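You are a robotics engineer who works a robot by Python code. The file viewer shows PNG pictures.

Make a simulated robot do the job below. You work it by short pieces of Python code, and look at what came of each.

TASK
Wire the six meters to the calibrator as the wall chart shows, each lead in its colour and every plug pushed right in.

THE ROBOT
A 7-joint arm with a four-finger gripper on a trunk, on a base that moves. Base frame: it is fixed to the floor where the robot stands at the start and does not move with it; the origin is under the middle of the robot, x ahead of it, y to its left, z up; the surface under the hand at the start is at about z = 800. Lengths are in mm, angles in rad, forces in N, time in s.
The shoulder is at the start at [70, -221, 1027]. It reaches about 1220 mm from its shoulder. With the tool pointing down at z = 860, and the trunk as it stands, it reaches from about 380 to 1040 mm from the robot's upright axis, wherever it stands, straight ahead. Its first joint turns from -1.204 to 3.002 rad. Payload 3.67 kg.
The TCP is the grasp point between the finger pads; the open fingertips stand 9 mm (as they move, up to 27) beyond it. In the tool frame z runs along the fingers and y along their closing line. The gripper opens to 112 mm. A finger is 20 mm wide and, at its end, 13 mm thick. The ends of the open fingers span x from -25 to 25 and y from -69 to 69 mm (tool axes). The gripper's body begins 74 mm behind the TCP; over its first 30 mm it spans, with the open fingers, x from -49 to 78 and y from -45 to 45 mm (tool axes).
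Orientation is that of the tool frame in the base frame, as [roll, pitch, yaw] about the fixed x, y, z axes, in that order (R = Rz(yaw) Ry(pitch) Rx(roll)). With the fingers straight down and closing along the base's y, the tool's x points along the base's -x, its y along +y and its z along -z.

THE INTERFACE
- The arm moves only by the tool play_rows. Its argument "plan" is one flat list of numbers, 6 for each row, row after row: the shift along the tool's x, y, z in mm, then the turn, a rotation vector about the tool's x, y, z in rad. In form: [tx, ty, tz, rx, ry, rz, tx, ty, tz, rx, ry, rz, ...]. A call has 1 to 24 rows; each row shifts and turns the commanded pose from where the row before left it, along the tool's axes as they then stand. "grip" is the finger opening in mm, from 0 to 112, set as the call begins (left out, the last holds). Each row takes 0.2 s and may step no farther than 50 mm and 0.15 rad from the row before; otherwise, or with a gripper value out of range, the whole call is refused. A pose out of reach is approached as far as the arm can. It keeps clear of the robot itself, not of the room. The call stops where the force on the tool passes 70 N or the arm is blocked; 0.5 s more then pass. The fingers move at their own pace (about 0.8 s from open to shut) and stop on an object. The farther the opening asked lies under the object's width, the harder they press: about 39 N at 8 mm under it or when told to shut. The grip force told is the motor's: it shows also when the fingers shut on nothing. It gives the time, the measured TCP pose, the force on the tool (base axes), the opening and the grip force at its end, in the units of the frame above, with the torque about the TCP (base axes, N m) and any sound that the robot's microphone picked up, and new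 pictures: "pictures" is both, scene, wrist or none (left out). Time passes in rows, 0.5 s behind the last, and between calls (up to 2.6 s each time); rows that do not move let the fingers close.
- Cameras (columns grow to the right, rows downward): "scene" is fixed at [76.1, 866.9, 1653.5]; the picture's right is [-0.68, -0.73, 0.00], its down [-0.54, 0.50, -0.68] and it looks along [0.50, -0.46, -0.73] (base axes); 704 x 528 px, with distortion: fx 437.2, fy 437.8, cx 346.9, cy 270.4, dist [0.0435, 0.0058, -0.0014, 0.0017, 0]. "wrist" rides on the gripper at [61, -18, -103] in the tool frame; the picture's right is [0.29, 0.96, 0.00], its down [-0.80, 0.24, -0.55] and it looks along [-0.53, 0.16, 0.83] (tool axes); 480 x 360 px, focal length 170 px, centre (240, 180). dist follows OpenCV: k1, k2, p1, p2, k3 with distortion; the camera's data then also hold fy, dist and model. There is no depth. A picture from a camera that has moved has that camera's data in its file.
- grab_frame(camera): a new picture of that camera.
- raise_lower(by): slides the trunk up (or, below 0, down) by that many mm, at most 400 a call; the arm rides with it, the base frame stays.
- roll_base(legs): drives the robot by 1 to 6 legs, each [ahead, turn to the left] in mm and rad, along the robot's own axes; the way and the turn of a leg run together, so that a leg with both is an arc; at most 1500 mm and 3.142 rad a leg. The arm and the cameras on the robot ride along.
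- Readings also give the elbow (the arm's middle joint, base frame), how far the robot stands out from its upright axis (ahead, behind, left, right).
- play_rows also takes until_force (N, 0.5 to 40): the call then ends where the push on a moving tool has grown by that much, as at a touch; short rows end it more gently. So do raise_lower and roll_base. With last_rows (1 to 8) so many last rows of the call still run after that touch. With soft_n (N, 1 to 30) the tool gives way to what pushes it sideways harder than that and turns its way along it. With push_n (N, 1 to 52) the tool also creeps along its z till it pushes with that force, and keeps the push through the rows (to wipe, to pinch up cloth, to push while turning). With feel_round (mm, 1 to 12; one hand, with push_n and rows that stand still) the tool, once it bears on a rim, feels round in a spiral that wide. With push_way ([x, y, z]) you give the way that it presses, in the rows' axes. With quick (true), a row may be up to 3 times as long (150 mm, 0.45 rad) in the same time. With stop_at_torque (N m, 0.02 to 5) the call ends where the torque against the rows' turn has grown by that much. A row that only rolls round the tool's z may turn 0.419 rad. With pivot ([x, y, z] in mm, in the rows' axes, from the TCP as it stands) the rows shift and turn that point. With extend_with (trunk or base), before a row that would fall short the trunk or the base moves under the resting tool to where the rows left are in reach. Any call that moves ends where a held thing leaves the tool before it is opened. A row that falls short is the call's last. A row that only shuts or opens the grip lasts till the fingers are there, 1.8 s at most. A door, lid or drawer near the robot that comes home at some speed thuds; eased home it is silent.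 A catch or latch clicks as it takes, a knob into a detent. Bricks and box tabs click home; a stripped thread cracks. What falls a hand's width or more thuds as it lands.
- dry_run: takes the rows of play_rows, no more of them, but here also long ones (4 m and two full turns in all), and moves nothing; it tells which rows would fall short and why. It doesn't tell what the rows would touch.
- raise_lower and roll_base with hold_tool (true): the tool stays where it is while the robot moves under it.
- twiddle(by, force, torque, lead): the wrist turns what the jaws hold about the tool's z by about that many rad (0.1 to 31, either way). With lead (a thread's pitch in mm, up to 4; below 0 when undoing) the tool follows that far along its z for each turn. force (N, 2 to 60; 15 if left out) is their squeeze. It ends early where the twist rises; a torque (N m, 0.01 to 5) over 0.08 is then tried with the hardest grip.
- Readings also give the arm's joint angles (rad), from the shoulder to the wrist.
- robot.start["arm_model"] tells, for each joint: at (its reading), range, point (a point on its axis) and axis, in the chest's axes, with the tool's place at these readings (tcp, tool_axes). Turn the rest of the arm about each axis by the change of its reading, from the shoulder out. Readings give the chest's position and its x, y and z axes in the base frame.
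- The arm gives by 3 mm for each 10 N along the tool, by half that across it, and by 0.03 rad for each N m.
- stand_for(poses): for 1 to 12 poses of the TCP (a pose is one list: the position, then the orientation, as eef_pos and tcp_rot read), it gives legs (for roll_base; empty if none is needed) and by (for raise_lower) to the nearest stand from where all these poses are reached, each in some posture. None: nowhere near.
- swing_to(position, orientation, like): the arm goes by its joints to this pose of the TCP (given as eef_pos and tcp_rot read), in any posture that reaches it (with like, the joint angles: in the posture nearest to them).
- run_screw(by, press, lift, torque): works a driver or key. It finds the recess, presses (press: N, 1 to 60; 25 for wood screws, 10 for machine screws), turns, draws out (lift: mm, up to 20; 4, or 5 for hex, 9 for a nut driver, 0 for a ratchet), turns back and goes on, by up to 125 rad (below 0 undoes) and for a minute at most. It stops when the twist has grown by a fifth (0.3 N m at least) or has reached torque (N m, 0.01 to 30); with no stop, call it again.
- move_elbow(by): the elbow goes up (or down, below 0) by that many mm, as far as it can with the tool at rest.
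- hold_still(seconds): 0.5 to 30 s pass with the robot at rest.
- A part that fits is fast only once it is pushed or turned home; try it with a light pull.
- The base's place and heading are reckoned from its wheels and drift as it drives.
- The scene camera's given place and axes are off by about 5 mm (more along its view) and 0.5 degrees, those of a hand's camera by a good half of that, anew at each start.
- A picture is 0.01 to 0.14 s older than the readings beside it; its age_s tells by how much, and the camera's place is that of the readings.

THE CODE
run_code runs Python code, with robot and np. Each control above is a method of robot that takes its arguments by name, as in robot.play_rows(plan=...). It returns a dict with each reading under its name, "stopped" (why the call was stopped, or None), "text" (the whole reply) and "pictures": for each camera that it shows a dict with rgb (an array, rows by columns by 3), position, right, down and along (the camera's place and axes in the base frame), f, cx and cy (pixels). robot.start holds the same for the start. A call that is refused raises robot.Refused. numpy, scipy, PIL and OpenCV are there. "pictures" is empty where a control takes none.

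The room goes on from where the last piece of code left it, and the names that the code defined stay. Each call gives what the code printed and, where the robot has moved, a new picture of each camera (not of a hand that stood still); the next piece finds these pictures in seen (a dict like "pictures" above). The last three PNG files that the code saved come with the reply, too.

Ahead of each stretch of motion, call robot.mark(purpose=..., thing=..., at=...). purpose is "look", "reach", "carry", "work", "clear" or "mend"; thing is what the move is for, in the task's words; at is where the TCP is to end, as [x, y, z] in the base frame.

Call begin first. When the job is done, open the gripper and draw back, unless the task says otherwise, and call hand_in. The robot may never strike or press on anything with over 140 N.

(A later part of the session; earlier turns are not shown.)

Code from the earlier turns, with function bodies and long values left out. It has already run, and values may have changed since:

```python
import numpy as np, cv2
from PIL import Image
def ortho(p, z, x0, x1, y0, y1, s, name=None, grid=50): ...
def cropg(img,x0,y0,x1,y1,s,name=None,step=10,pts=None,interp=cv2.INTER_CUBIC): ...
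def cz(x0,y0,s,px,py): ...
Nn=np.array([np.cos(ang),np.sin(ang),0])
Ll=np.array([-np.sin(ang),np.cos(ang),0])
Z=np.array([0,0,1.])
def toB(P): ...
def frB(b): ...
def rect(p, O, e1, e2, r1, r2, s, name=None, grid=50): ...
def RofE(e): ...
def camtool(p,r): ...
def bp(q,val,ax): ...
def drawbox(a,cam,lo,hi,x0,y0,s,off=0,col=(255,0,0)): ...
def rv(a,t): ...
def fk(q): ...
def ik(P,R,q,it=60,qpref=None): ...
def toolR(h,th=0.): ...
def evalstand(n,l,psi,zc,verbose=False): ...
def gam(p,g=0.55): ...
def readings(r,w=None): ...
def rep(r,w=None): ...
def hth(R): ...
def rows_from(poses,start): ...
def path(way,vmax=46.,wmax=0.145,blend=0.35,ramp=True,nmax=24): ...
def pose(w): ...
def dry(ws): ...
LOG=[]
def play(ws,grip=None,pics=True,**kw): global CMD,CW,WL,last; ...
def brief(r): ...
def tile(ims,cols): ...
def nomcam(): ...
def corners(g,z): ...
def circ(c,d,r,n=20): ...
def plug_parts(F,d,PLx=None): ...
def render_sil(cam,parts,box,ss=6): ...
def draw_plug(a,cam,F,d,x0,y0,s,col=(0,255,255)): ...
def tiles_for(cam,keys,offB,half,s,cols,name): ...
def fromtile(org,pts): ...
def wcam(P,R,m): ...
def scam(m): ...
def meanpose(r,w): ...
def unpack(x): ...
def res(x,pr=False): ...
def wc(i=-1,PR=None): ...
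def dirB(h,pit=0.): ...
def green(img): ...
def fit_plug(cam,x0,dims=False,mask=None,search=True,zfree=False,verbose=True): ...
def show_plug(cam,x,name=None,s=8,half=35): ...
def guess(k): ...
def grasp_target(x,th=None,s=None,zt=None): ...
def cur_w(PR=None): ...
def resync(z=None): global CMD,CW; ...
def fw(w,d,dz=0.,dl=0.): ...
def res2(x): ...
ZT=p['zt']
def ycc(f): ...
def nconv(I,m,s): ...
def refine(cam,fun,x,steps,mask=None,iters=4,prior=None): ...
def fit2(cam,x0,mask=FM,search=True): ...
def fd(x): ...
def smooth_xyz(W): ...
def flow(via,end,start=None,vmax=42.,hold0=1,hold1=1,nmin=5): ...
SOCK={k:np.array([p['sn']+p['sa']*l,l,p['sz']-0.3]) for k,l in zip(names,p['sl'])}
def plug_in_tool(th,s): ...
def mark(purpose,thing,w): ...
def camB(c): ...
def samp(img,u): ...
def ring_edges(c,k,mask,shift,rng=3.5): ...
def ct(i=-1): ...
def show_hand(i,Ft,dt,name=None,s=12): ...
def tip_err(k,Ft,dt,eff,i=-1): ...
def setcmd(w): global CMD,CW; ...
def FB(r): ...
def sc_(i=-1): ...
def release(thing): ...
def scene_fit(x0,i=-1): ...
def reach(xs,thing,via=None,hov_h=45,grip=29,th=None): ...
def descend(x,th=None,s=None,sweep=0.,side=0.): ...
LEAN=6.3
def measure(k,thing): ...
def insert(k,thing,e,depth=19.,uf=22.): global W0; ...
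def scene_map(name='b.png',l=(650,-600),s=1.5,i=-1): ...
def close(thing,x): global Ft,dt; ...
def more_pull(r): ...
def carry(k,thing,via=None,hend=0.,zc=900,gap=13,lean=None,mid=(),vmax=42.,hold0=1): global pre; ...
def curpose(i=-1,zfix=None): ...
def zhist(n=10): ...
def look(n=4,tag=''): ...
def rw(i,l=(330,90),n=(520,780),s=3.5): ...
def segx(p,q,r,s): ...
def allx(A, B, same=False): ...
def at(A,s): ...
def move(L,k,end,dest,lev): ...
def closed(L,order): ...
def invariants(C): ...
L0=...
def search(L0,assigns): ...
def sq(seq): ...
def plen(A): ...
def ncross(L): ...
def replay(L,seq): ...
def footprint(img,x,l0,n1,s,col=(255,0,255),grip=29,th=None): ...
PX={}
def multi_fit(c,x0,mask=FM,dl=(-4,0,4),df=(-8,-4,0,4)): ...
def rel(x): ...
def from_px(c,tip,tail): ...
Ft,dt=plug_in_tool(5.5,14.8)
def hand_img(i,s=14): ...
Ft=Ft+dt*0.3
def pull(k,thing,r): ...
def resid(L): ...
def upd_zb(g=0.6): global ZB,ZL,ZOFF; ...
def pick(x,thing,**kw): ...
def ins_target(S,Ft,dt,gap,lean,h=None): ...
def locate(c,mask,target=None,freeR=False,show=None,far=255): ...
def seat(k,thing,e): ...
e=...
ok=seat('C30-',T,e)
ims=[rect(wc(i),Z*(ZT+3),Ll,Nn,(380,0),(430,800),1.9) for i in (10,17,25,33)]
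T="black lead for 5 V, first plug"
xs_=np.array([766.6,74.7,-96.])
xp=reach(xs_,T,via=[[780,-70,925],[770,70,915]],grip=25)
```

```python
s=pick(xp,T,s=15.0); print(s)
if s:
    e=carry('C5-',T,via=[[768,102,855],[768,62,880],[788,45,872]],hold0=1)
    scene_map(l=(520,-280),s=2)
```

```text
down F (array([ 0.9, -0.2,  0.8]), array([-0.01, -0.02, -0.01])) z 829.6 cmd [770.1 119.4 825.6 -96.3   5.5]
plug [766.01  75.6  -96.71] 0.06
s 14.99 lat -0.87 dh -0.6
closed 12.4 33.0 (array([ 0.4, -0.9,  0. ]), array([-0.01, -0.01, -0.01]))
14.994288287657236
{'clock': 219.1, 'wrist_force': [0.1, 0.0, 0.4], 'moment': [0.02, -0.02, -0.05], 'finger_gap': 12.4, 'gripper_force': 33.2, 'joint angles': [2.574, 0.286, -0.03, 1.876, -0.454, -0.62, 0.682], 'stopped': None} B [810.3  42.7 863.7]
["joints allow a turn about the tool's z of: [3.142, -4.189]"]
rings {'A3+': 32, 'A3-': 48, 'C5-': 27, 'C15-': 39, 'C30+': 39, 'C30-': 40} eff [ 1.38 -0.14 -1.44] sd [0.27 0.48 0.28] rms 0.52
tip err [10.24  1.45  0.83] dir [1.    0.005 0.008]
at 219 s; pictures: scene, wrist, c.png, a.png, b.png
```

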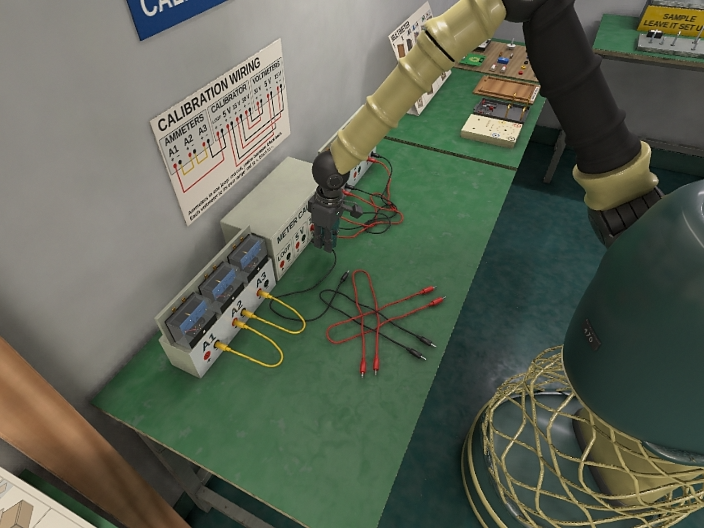

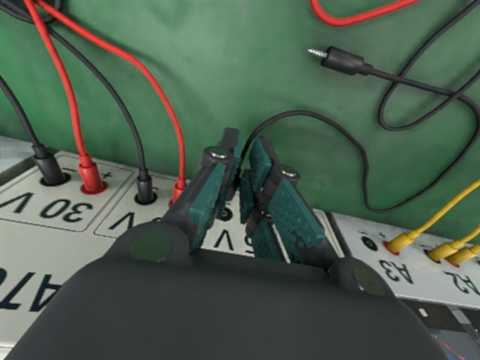

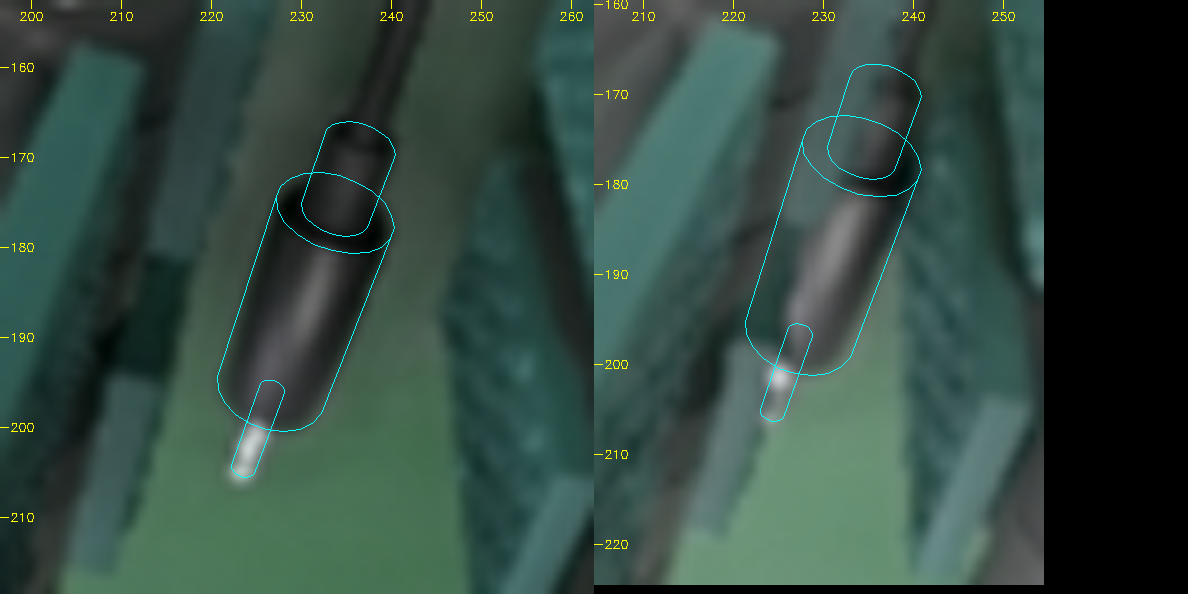

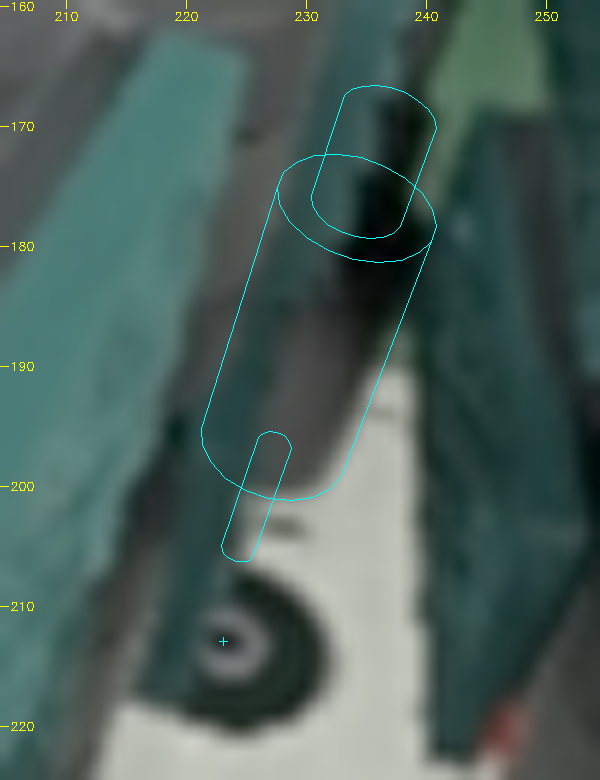

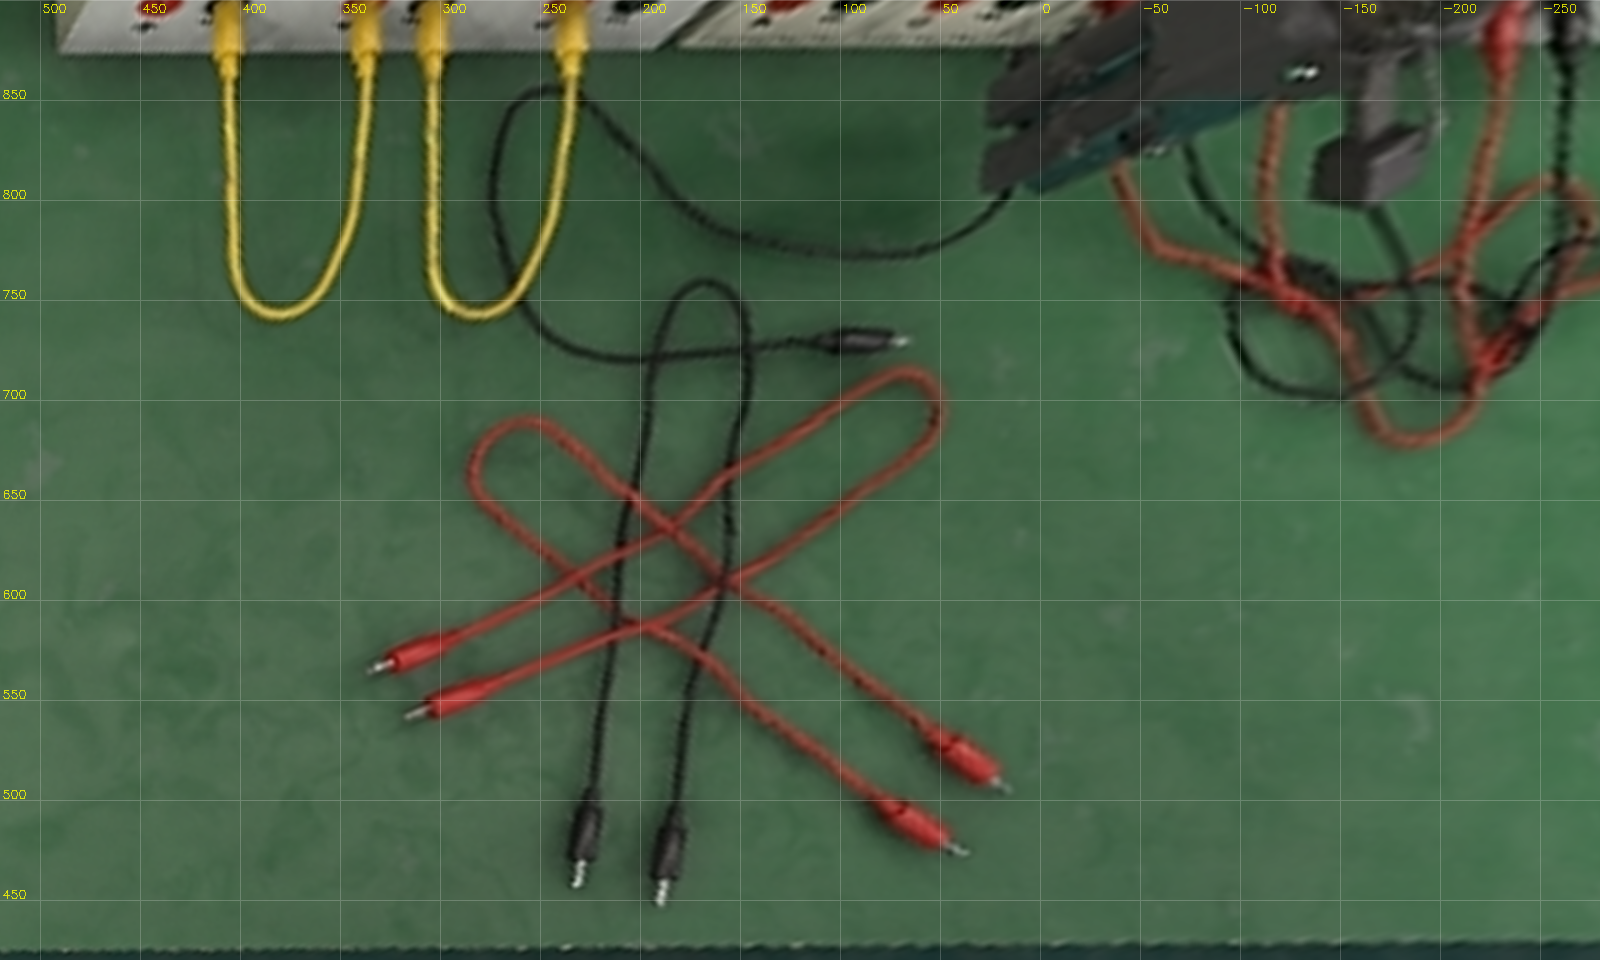

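```python
ok=seat('C5-',T,e)
print(ok)
if ok:
    release(T); look(4,'released')
scene_map(l=(520,-280),s=2)
rect(wc(),Z*(ZT+3),Ll,Nn,(280,0),(640,880),4,'a.png',grid=20)
```

```text
push (array([-13.7,  -1.4,   0.2]), array([-0.05,  0.29, -0.03])) heard ['heard: snap']
depth [17.3 -0.2  3.6 -0.1 -0.9]
pull (array([ 2.6, -0.3, -1.6]), array([-0.  , -0.01, -0.04])) []
rings {'A3+': 31, 'A3-': 45, 'L+': 30, 'C15+': 16, 'C15-': 40, 'C30+': 39, 'C30-': 40} eff [ 1.35 -1.4  -1.39] sd [0.27 0.42 0.27] rms 0.59
seated [-13.59  -0.1   -0.33]
True
at 224 s; pictures: scene, wrist, c.png, b.png, a.png
```

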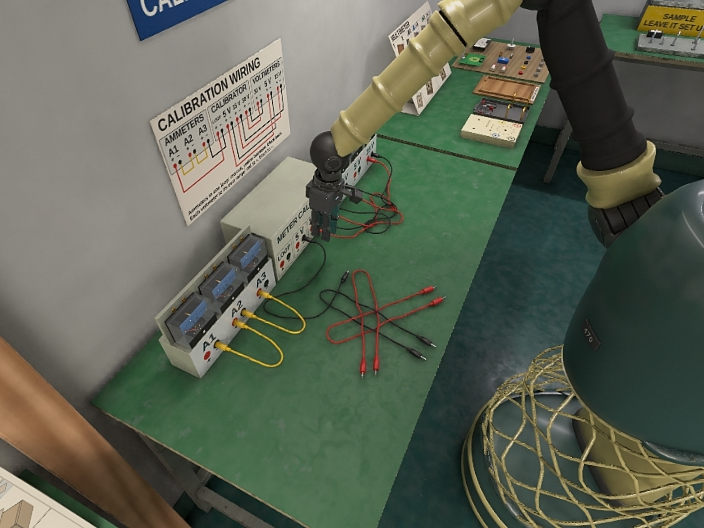

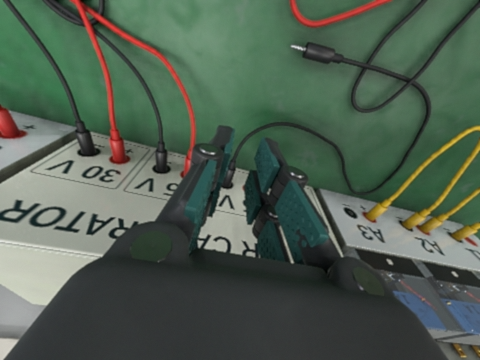

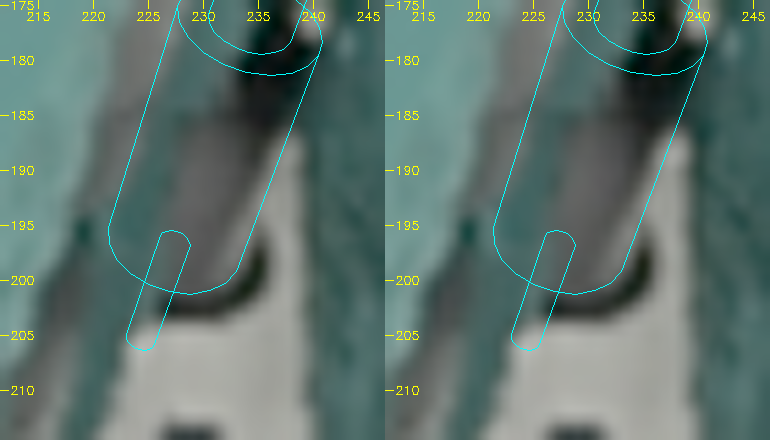

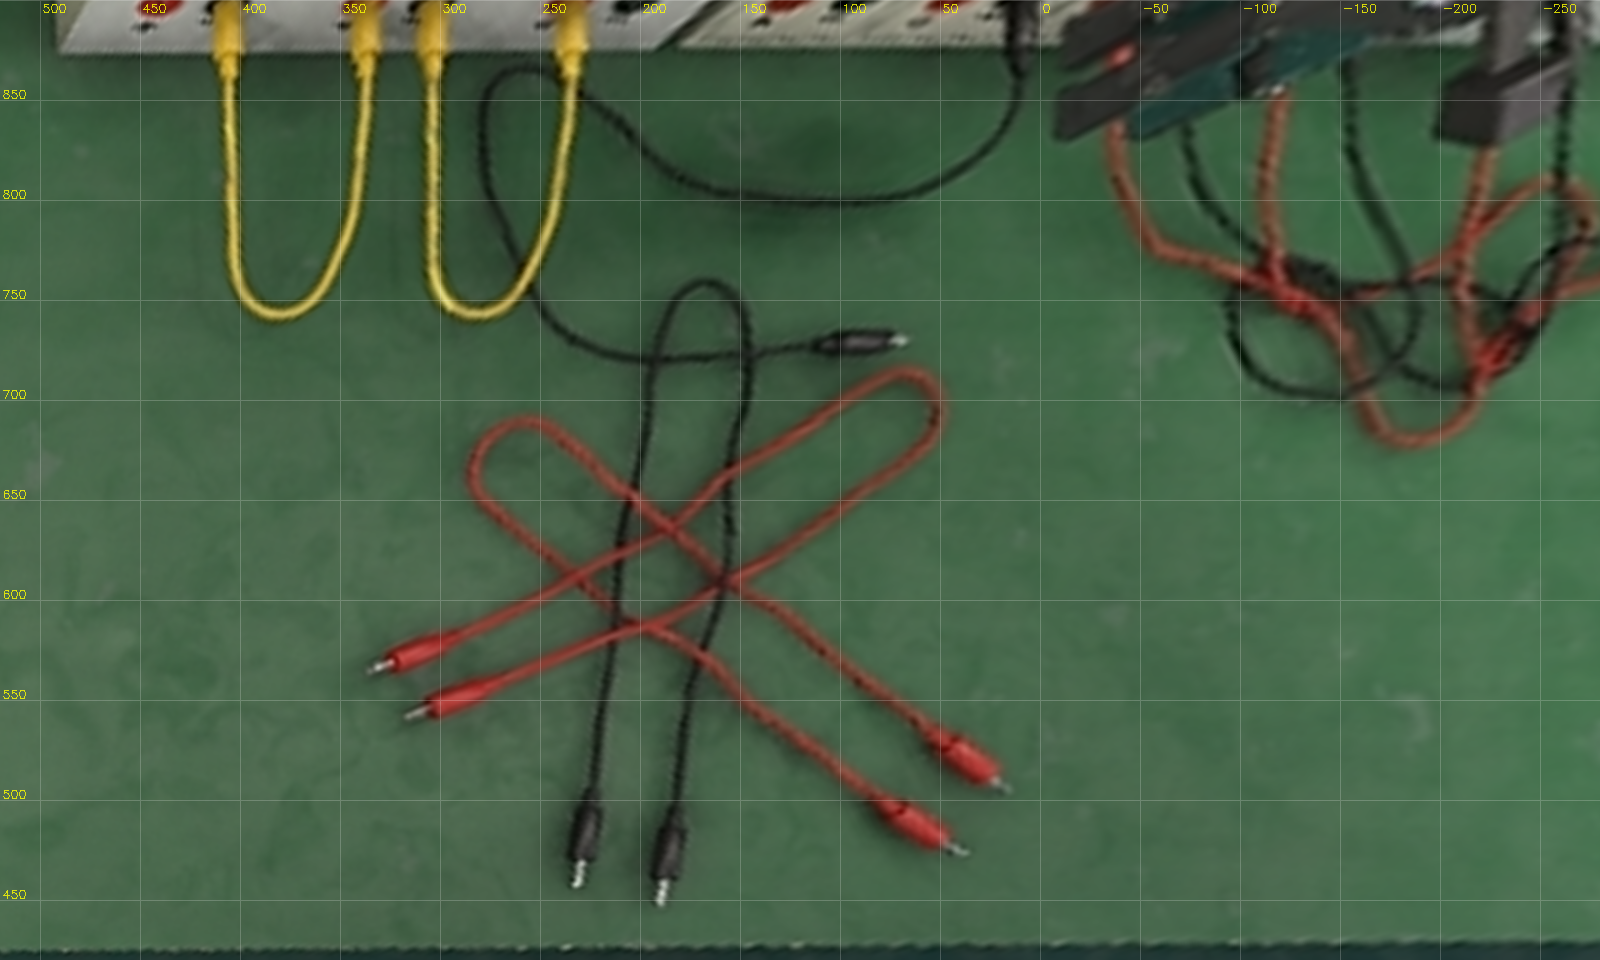

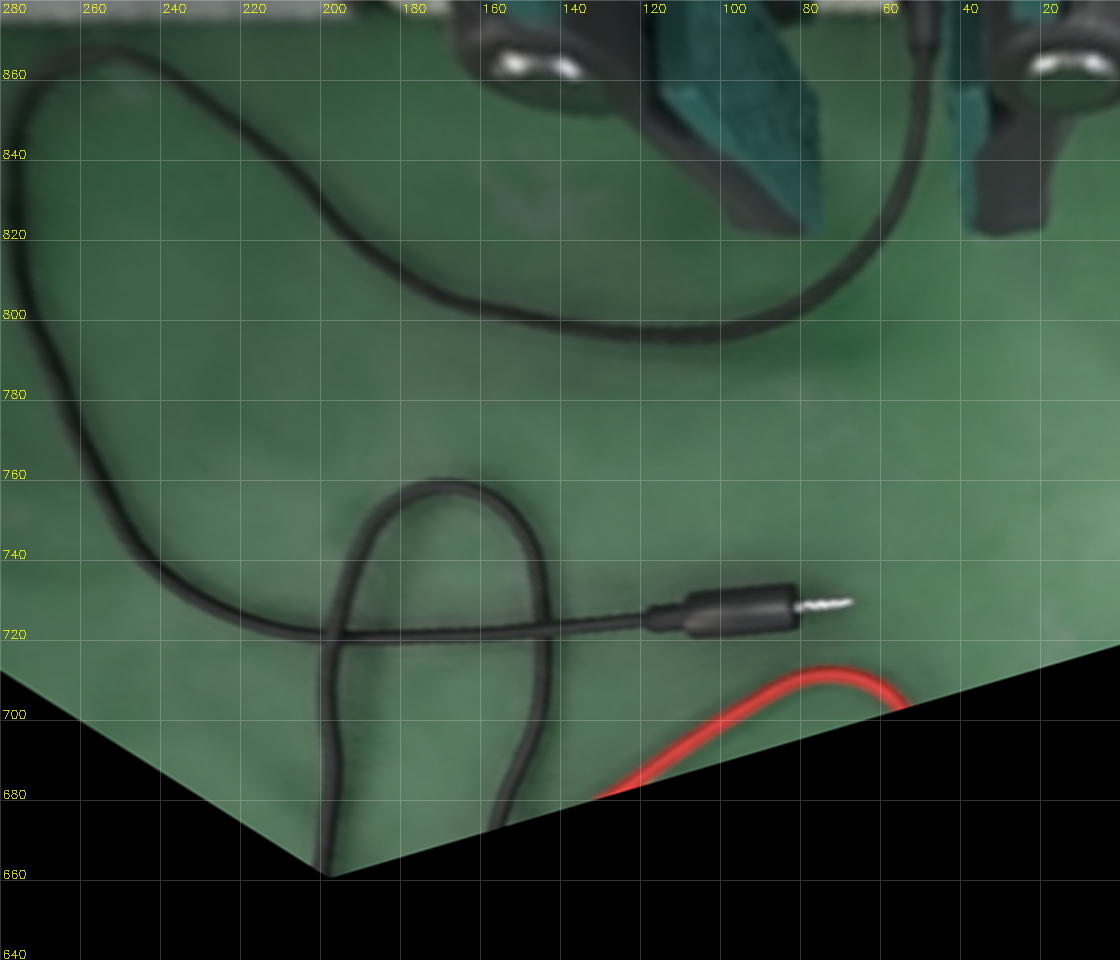

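```python
idx=[i for i,g in enumerate(LOG) if g['tag'].startswith('black lead for 5 V, first plug') and i>60]+[len(LOG)-1]
print([(i,LOG[i]['tag']) for i in idx])
ims=[]
for i in idx:
    c=wc(i); c=dict(c); c['rgb']=gam(LOG[i]['W'],.55)
    ims.append(rect(c,Z*(ZT+4),Ll,Nn,(215,125),(700,765),7,None,grid=0))
Image.fromarray(tile([ims[0],ims[1],ims[3],ims[4],ims[5],ims[-1]],2)).save('a.png')
```

```text
[(97, 'black lead for 5 V, first plug hover'), (98, 'black lead for 5 V, first plug down'), (99, 'black lead for 5 V, first plug closed'), (100, 'black lead for 5 V, first plug pre'), (101, 'black lead for 5 V, first plug in'), (102, 'black lead for 5 V, first plug pull'), (103, 'released')]
at 224 s; pictures: a.png
```

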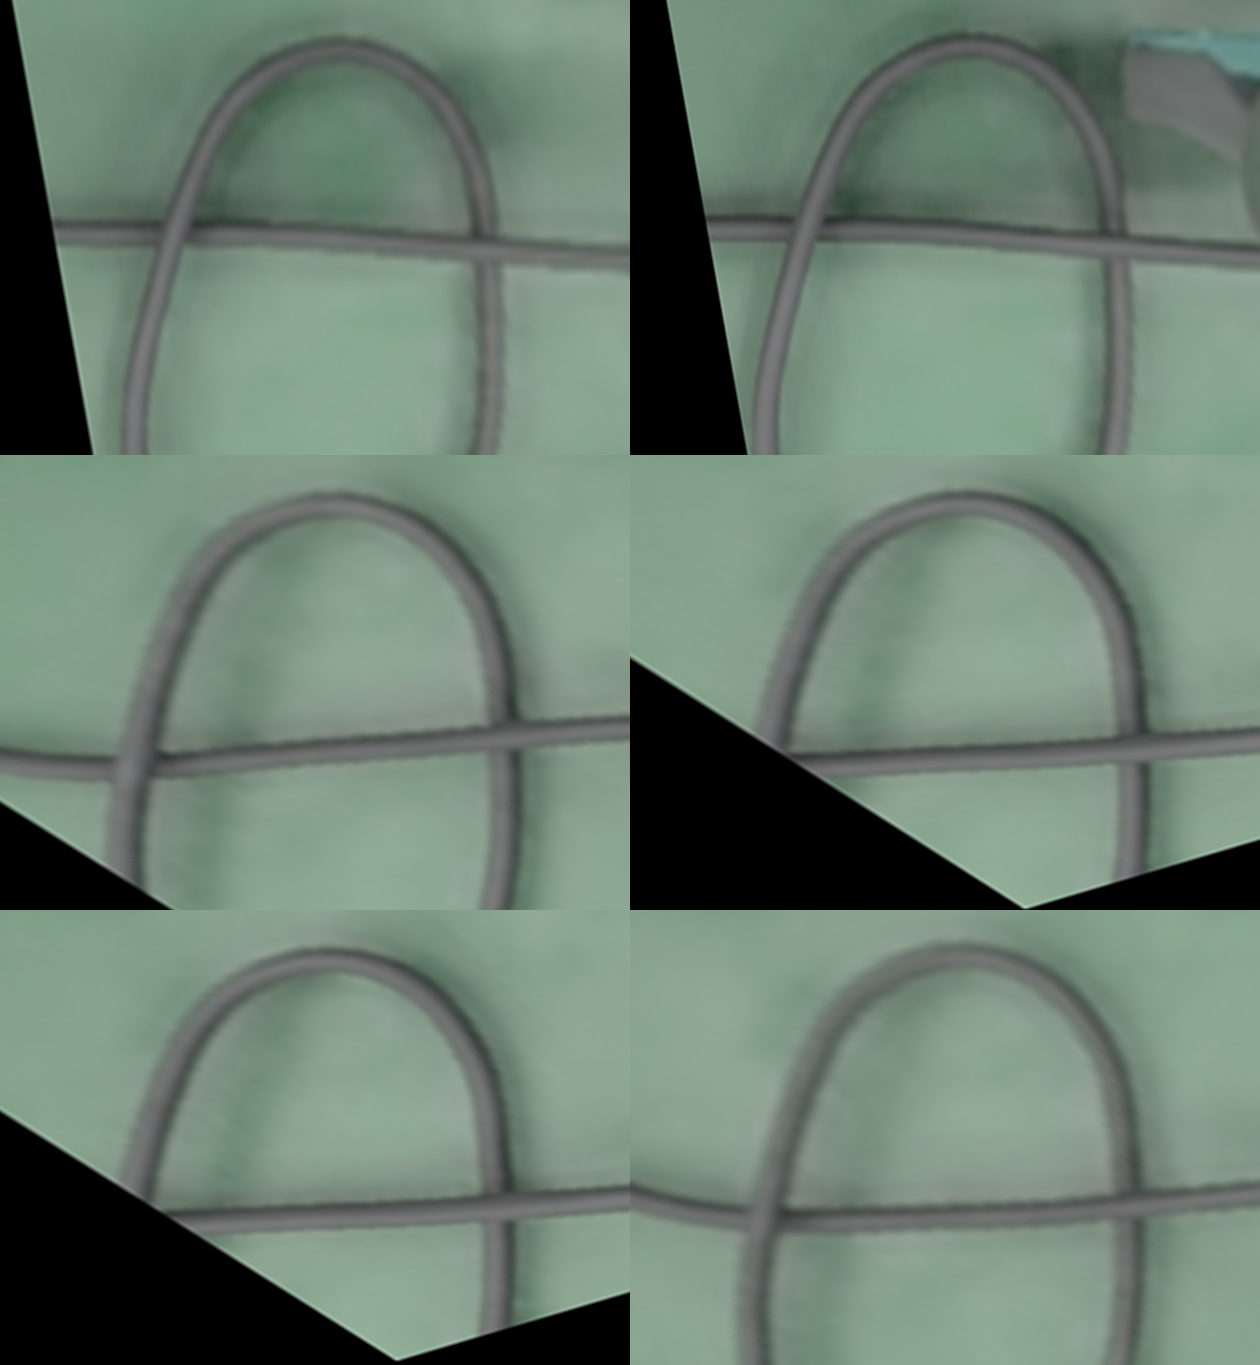

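```python
T="black lead for 5 V, second plug"
xs_=fit2(wc(),[728.5,82,-86],search=False)
xp=reach(xs_,T,via=[[775,70,912],[735,112,897]],grip=22)
rect(wc(),Z*(ZT+3),Ll,Nn,(260,0),(580,820),4,'b.png',grid=20)
```

```text
plug [728.52  80.67 -85.  ] 0.059
{'clock': 226.6, 'wrist_force': [-0.2, 0.5, -0.3], 'moment': [0.02, 0.01, 0.01], 'finger_gap': 21.2, 'gripper_force': 0.0, 'joint angles': [2.569, -0.173, -0.162, 1.909, 0.208, -0.733, 1.796], 'stopped': None} B [729.  121.9 878.9]
["joints allow a turn about the tool's z of: [0.349, -5.934]"]
plug [734.44  88.61 -74.28] 0.091
corr [ -5.5   6.1 -49.4  10.9  -0.3]
at 227 s; pictures: scene, wrist, a.png, b.png
```

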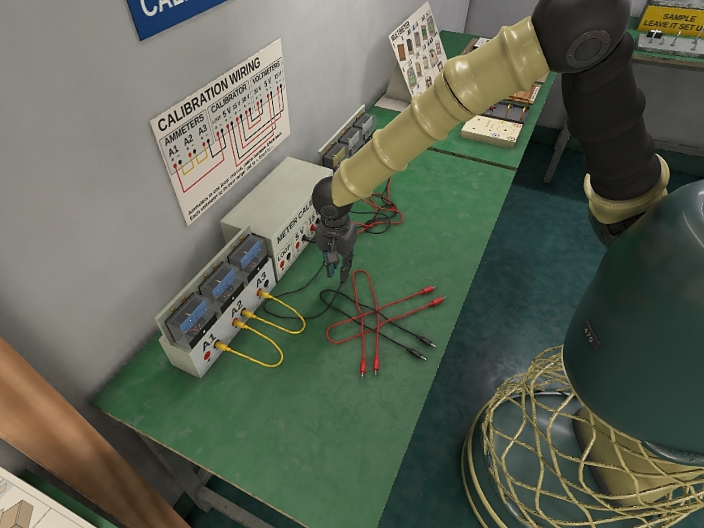

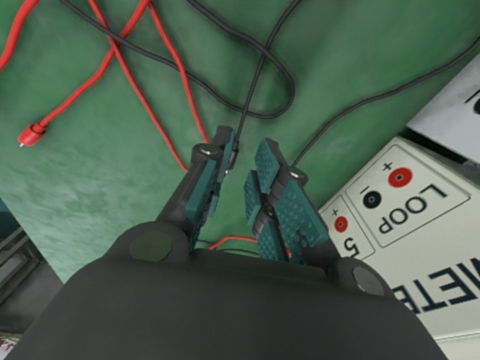

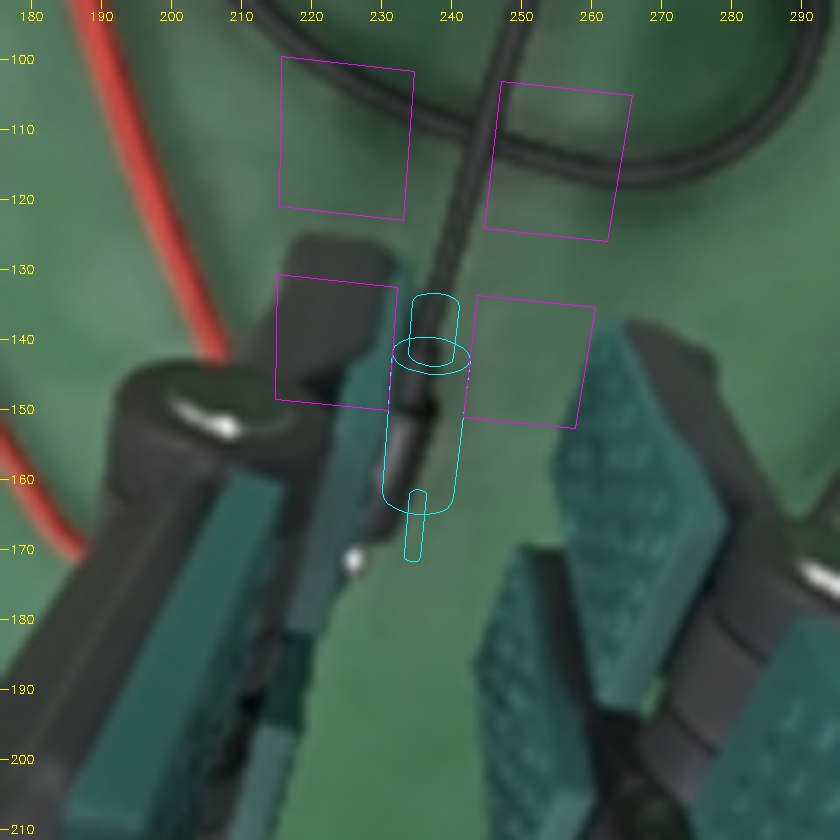

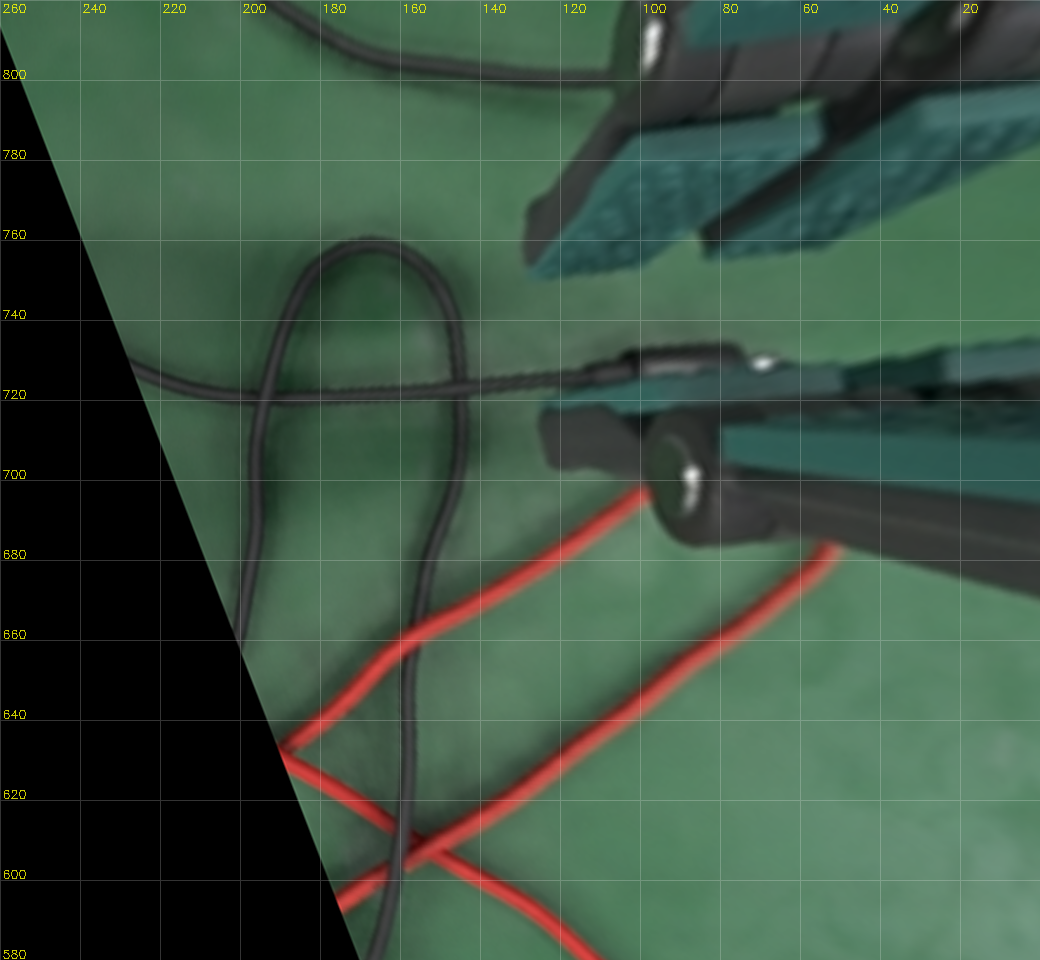

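```python
xp=np.array([729.2,81.,-85.3])
s=pick(xp,T,s=14.4,sweep=7.); print(s)
```

```text
down F (array([-0.1, -2.2,  4. ]), array([ 0.02, -0.04, -0.03])) z 829.8 cmd [722.1 122.3 824.4 -85.1   5.5]
plug [728.26  80.31 -85.01] 0.106
s 13.24 lat -0.48 dh 0.2
closed 12.5 35.4 (array([ 1.1, -1.1,  2.9]), array([-0.06, -0.06, -0.01]))
13.23523101065434
at 229 s; pictures: scene, wrist, c.png
```

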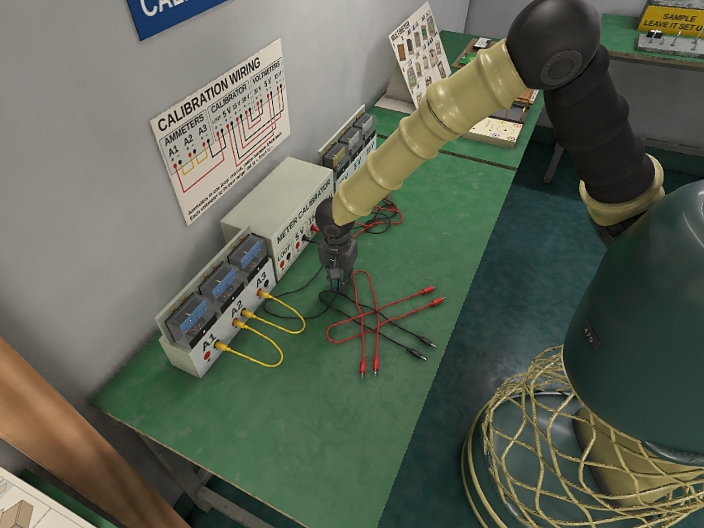

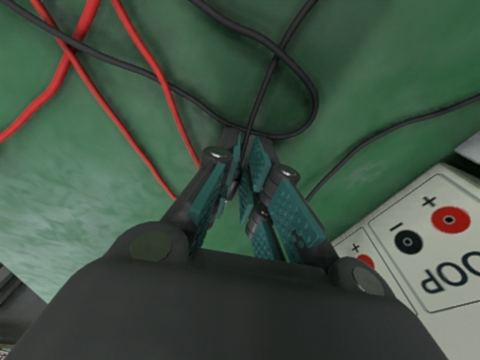

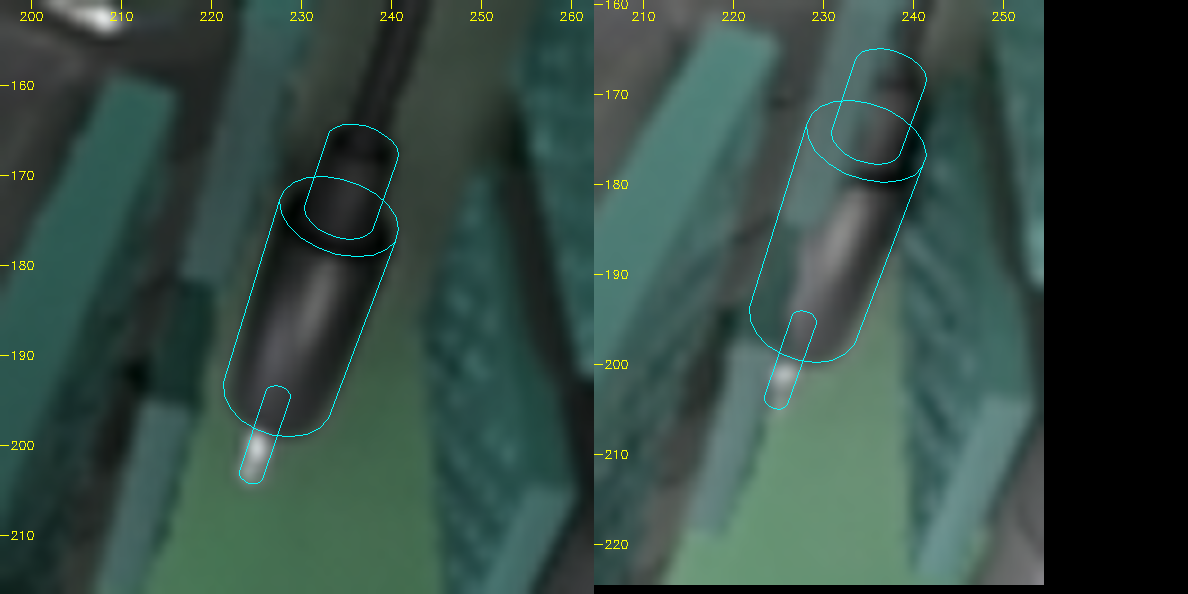

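```python
pre=ins_target(SOCK['V5-'],Ft,dt,13,LEAN)
mark("carry",T+" to V5-",pre)
ws=flow([[728,100,852],[755,20,885],[780,-90,900]],[788,-190,902,-55,5.8],vmax=34,hold0=3,hold1=0); print(len(ws),dry(ws))
r=play(ws); brief(r); look(3,'K1b mid')
scene_map(l=(420,-380),s=2)
```

```text
13 every row is in reach
{'clock': 232.5, 'wrist_force': [-0.9, -0.6, -0.6], 'moment': [0.01, 0.03, 0.01], 'finger_gap': 12.5, 'gripper_force': 35.2, 'joint angles': [2.74, 0.271, -0.463, 1.967, -0.222, -0.649, 1.121], 'stopped': None} B [ 791.1 -189.6  905.2]
["joints allow a turn about the tool's z of: [2.967, -4.887]"]
at 232 s; pictures: scene, wrist, b.png
```

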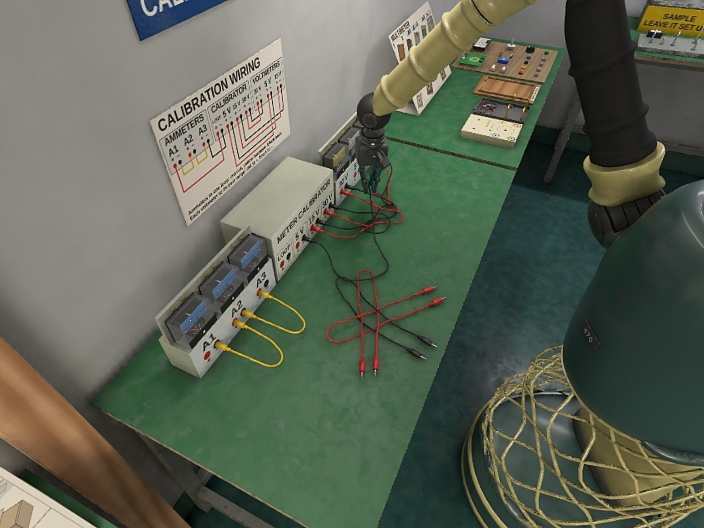

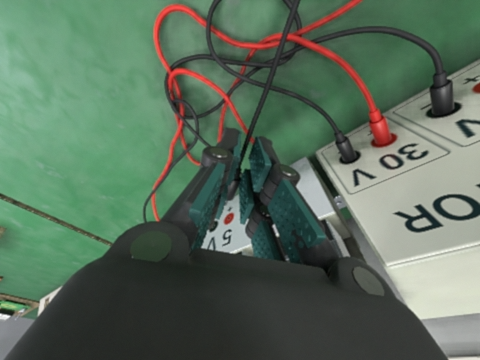

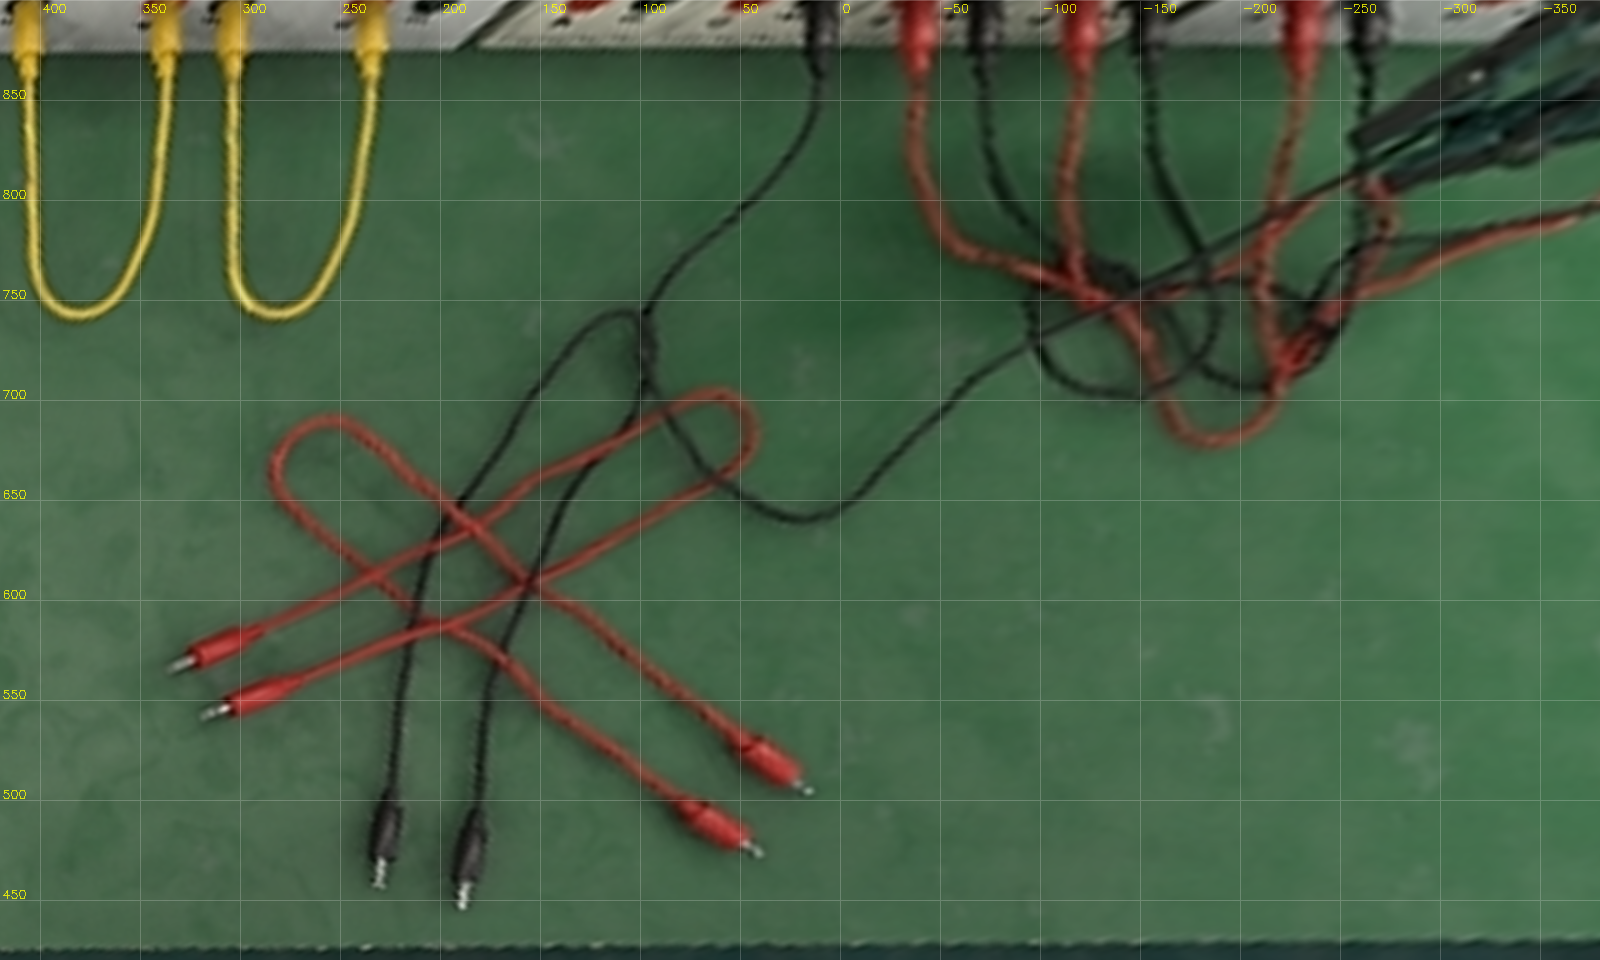

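```python
e=carry('V5-',T,via=[[790,-260,900],[796,-308,884]],vmax=26,hold0=0)
scene_map(l=(420,-380),s=2)
```

```text
{'clock': 235.1, 'wrist_force': [-0.6, 0.3, -0.1], 'moment': [0.0, 0.0, -0.01], 'finger_gap': 12.5, 'gripper_force': 36.0, 'joint angles': [2.855, 0.579, -0.564, 1.899, -0.489, -0.618, 0.154], 'stopped': None} B [ 813.4 -317.   865. ]
["joints allow a turn about the tool's z of: [4.189, -3.316]"]
rings {'C30+': 29, 'C30-': 38, 'V30+': 16, 'V5-': 24, 'V15+': 37, 'V15-': 40} eff [ 1.35 -0.9  -0.99] sd [0.38 0.43 0.33] rms 0.69
tip err [10.97  1.49 -1.22] dir [1.    0.003 0.003]
at 235 s; pictures: scene, wrist, a.png, b.png
```

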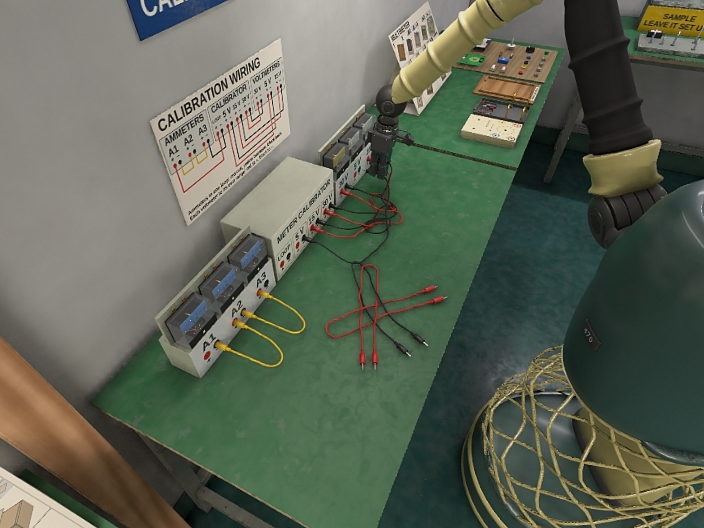

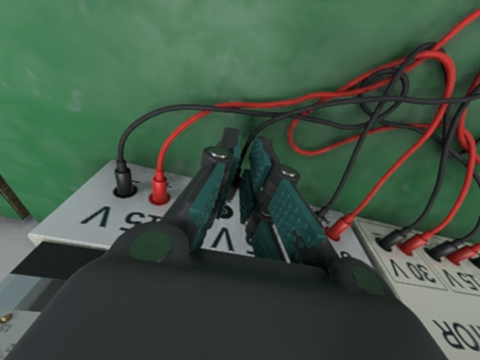

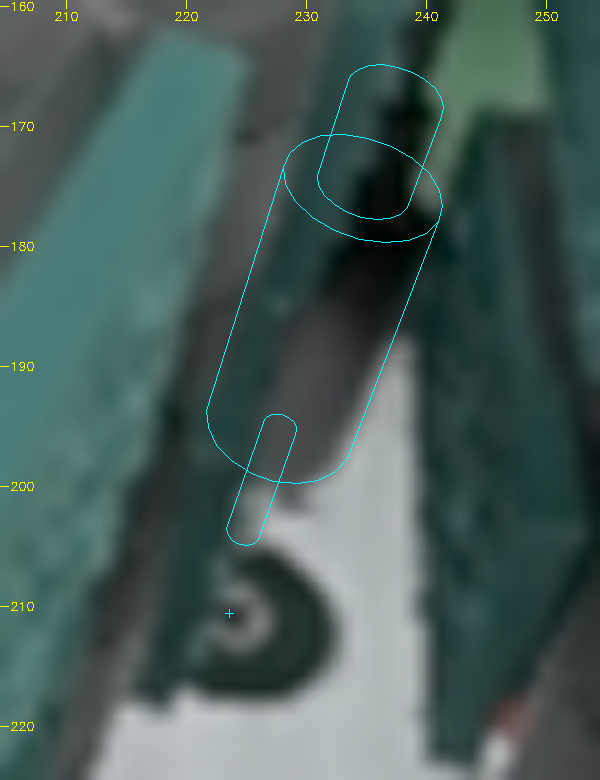

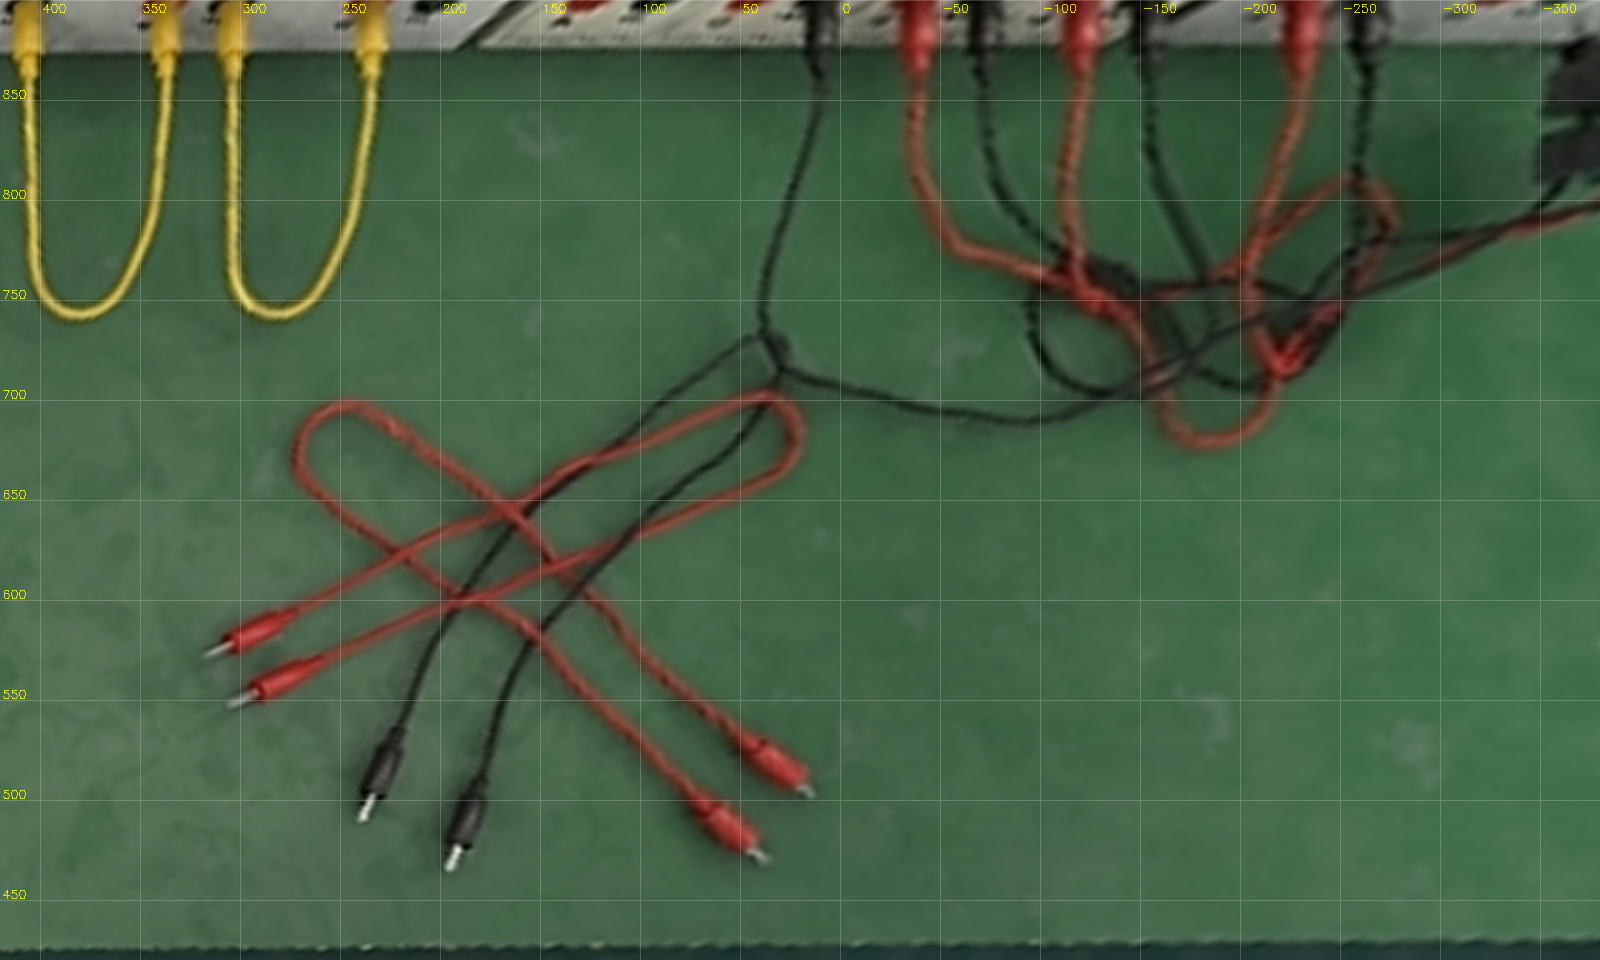

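```python
ok=seat('V5-',T,e)
print(ok)
if ok:
    release(T); look(4,'released')
scene_map(l=(420,-380),s=2)
rect(sc_(),Z*(ZT+3),Ll,Nn,(340,-20),(440,780),4,'a.png',grid=20)
```

```text
push (array([-19.6,   2.7,   1.4]), array([0.08, 0.32, 0.06])) heard ['heard: snap']
depth [16.2 -0.4  6.1 -0.2 -1.2]
pull (array([ 2.6, -0.2, -0.3]), array([-0.01, -0.03, -0.05])) []
rings {'C30+': 28, 'C30-': 40, 'V30+': 40, 'V15+': 39, 'V15-': 39} eff [ 1.18 -1.65 -1.35] sd [0.35 0.49 0.34] rms 0.72
seated [-1.282e+01 -1.000e-02  4.100e-01]
True
at 239 s; pictures: scene, wrist, c.png, b.png, a.png
```

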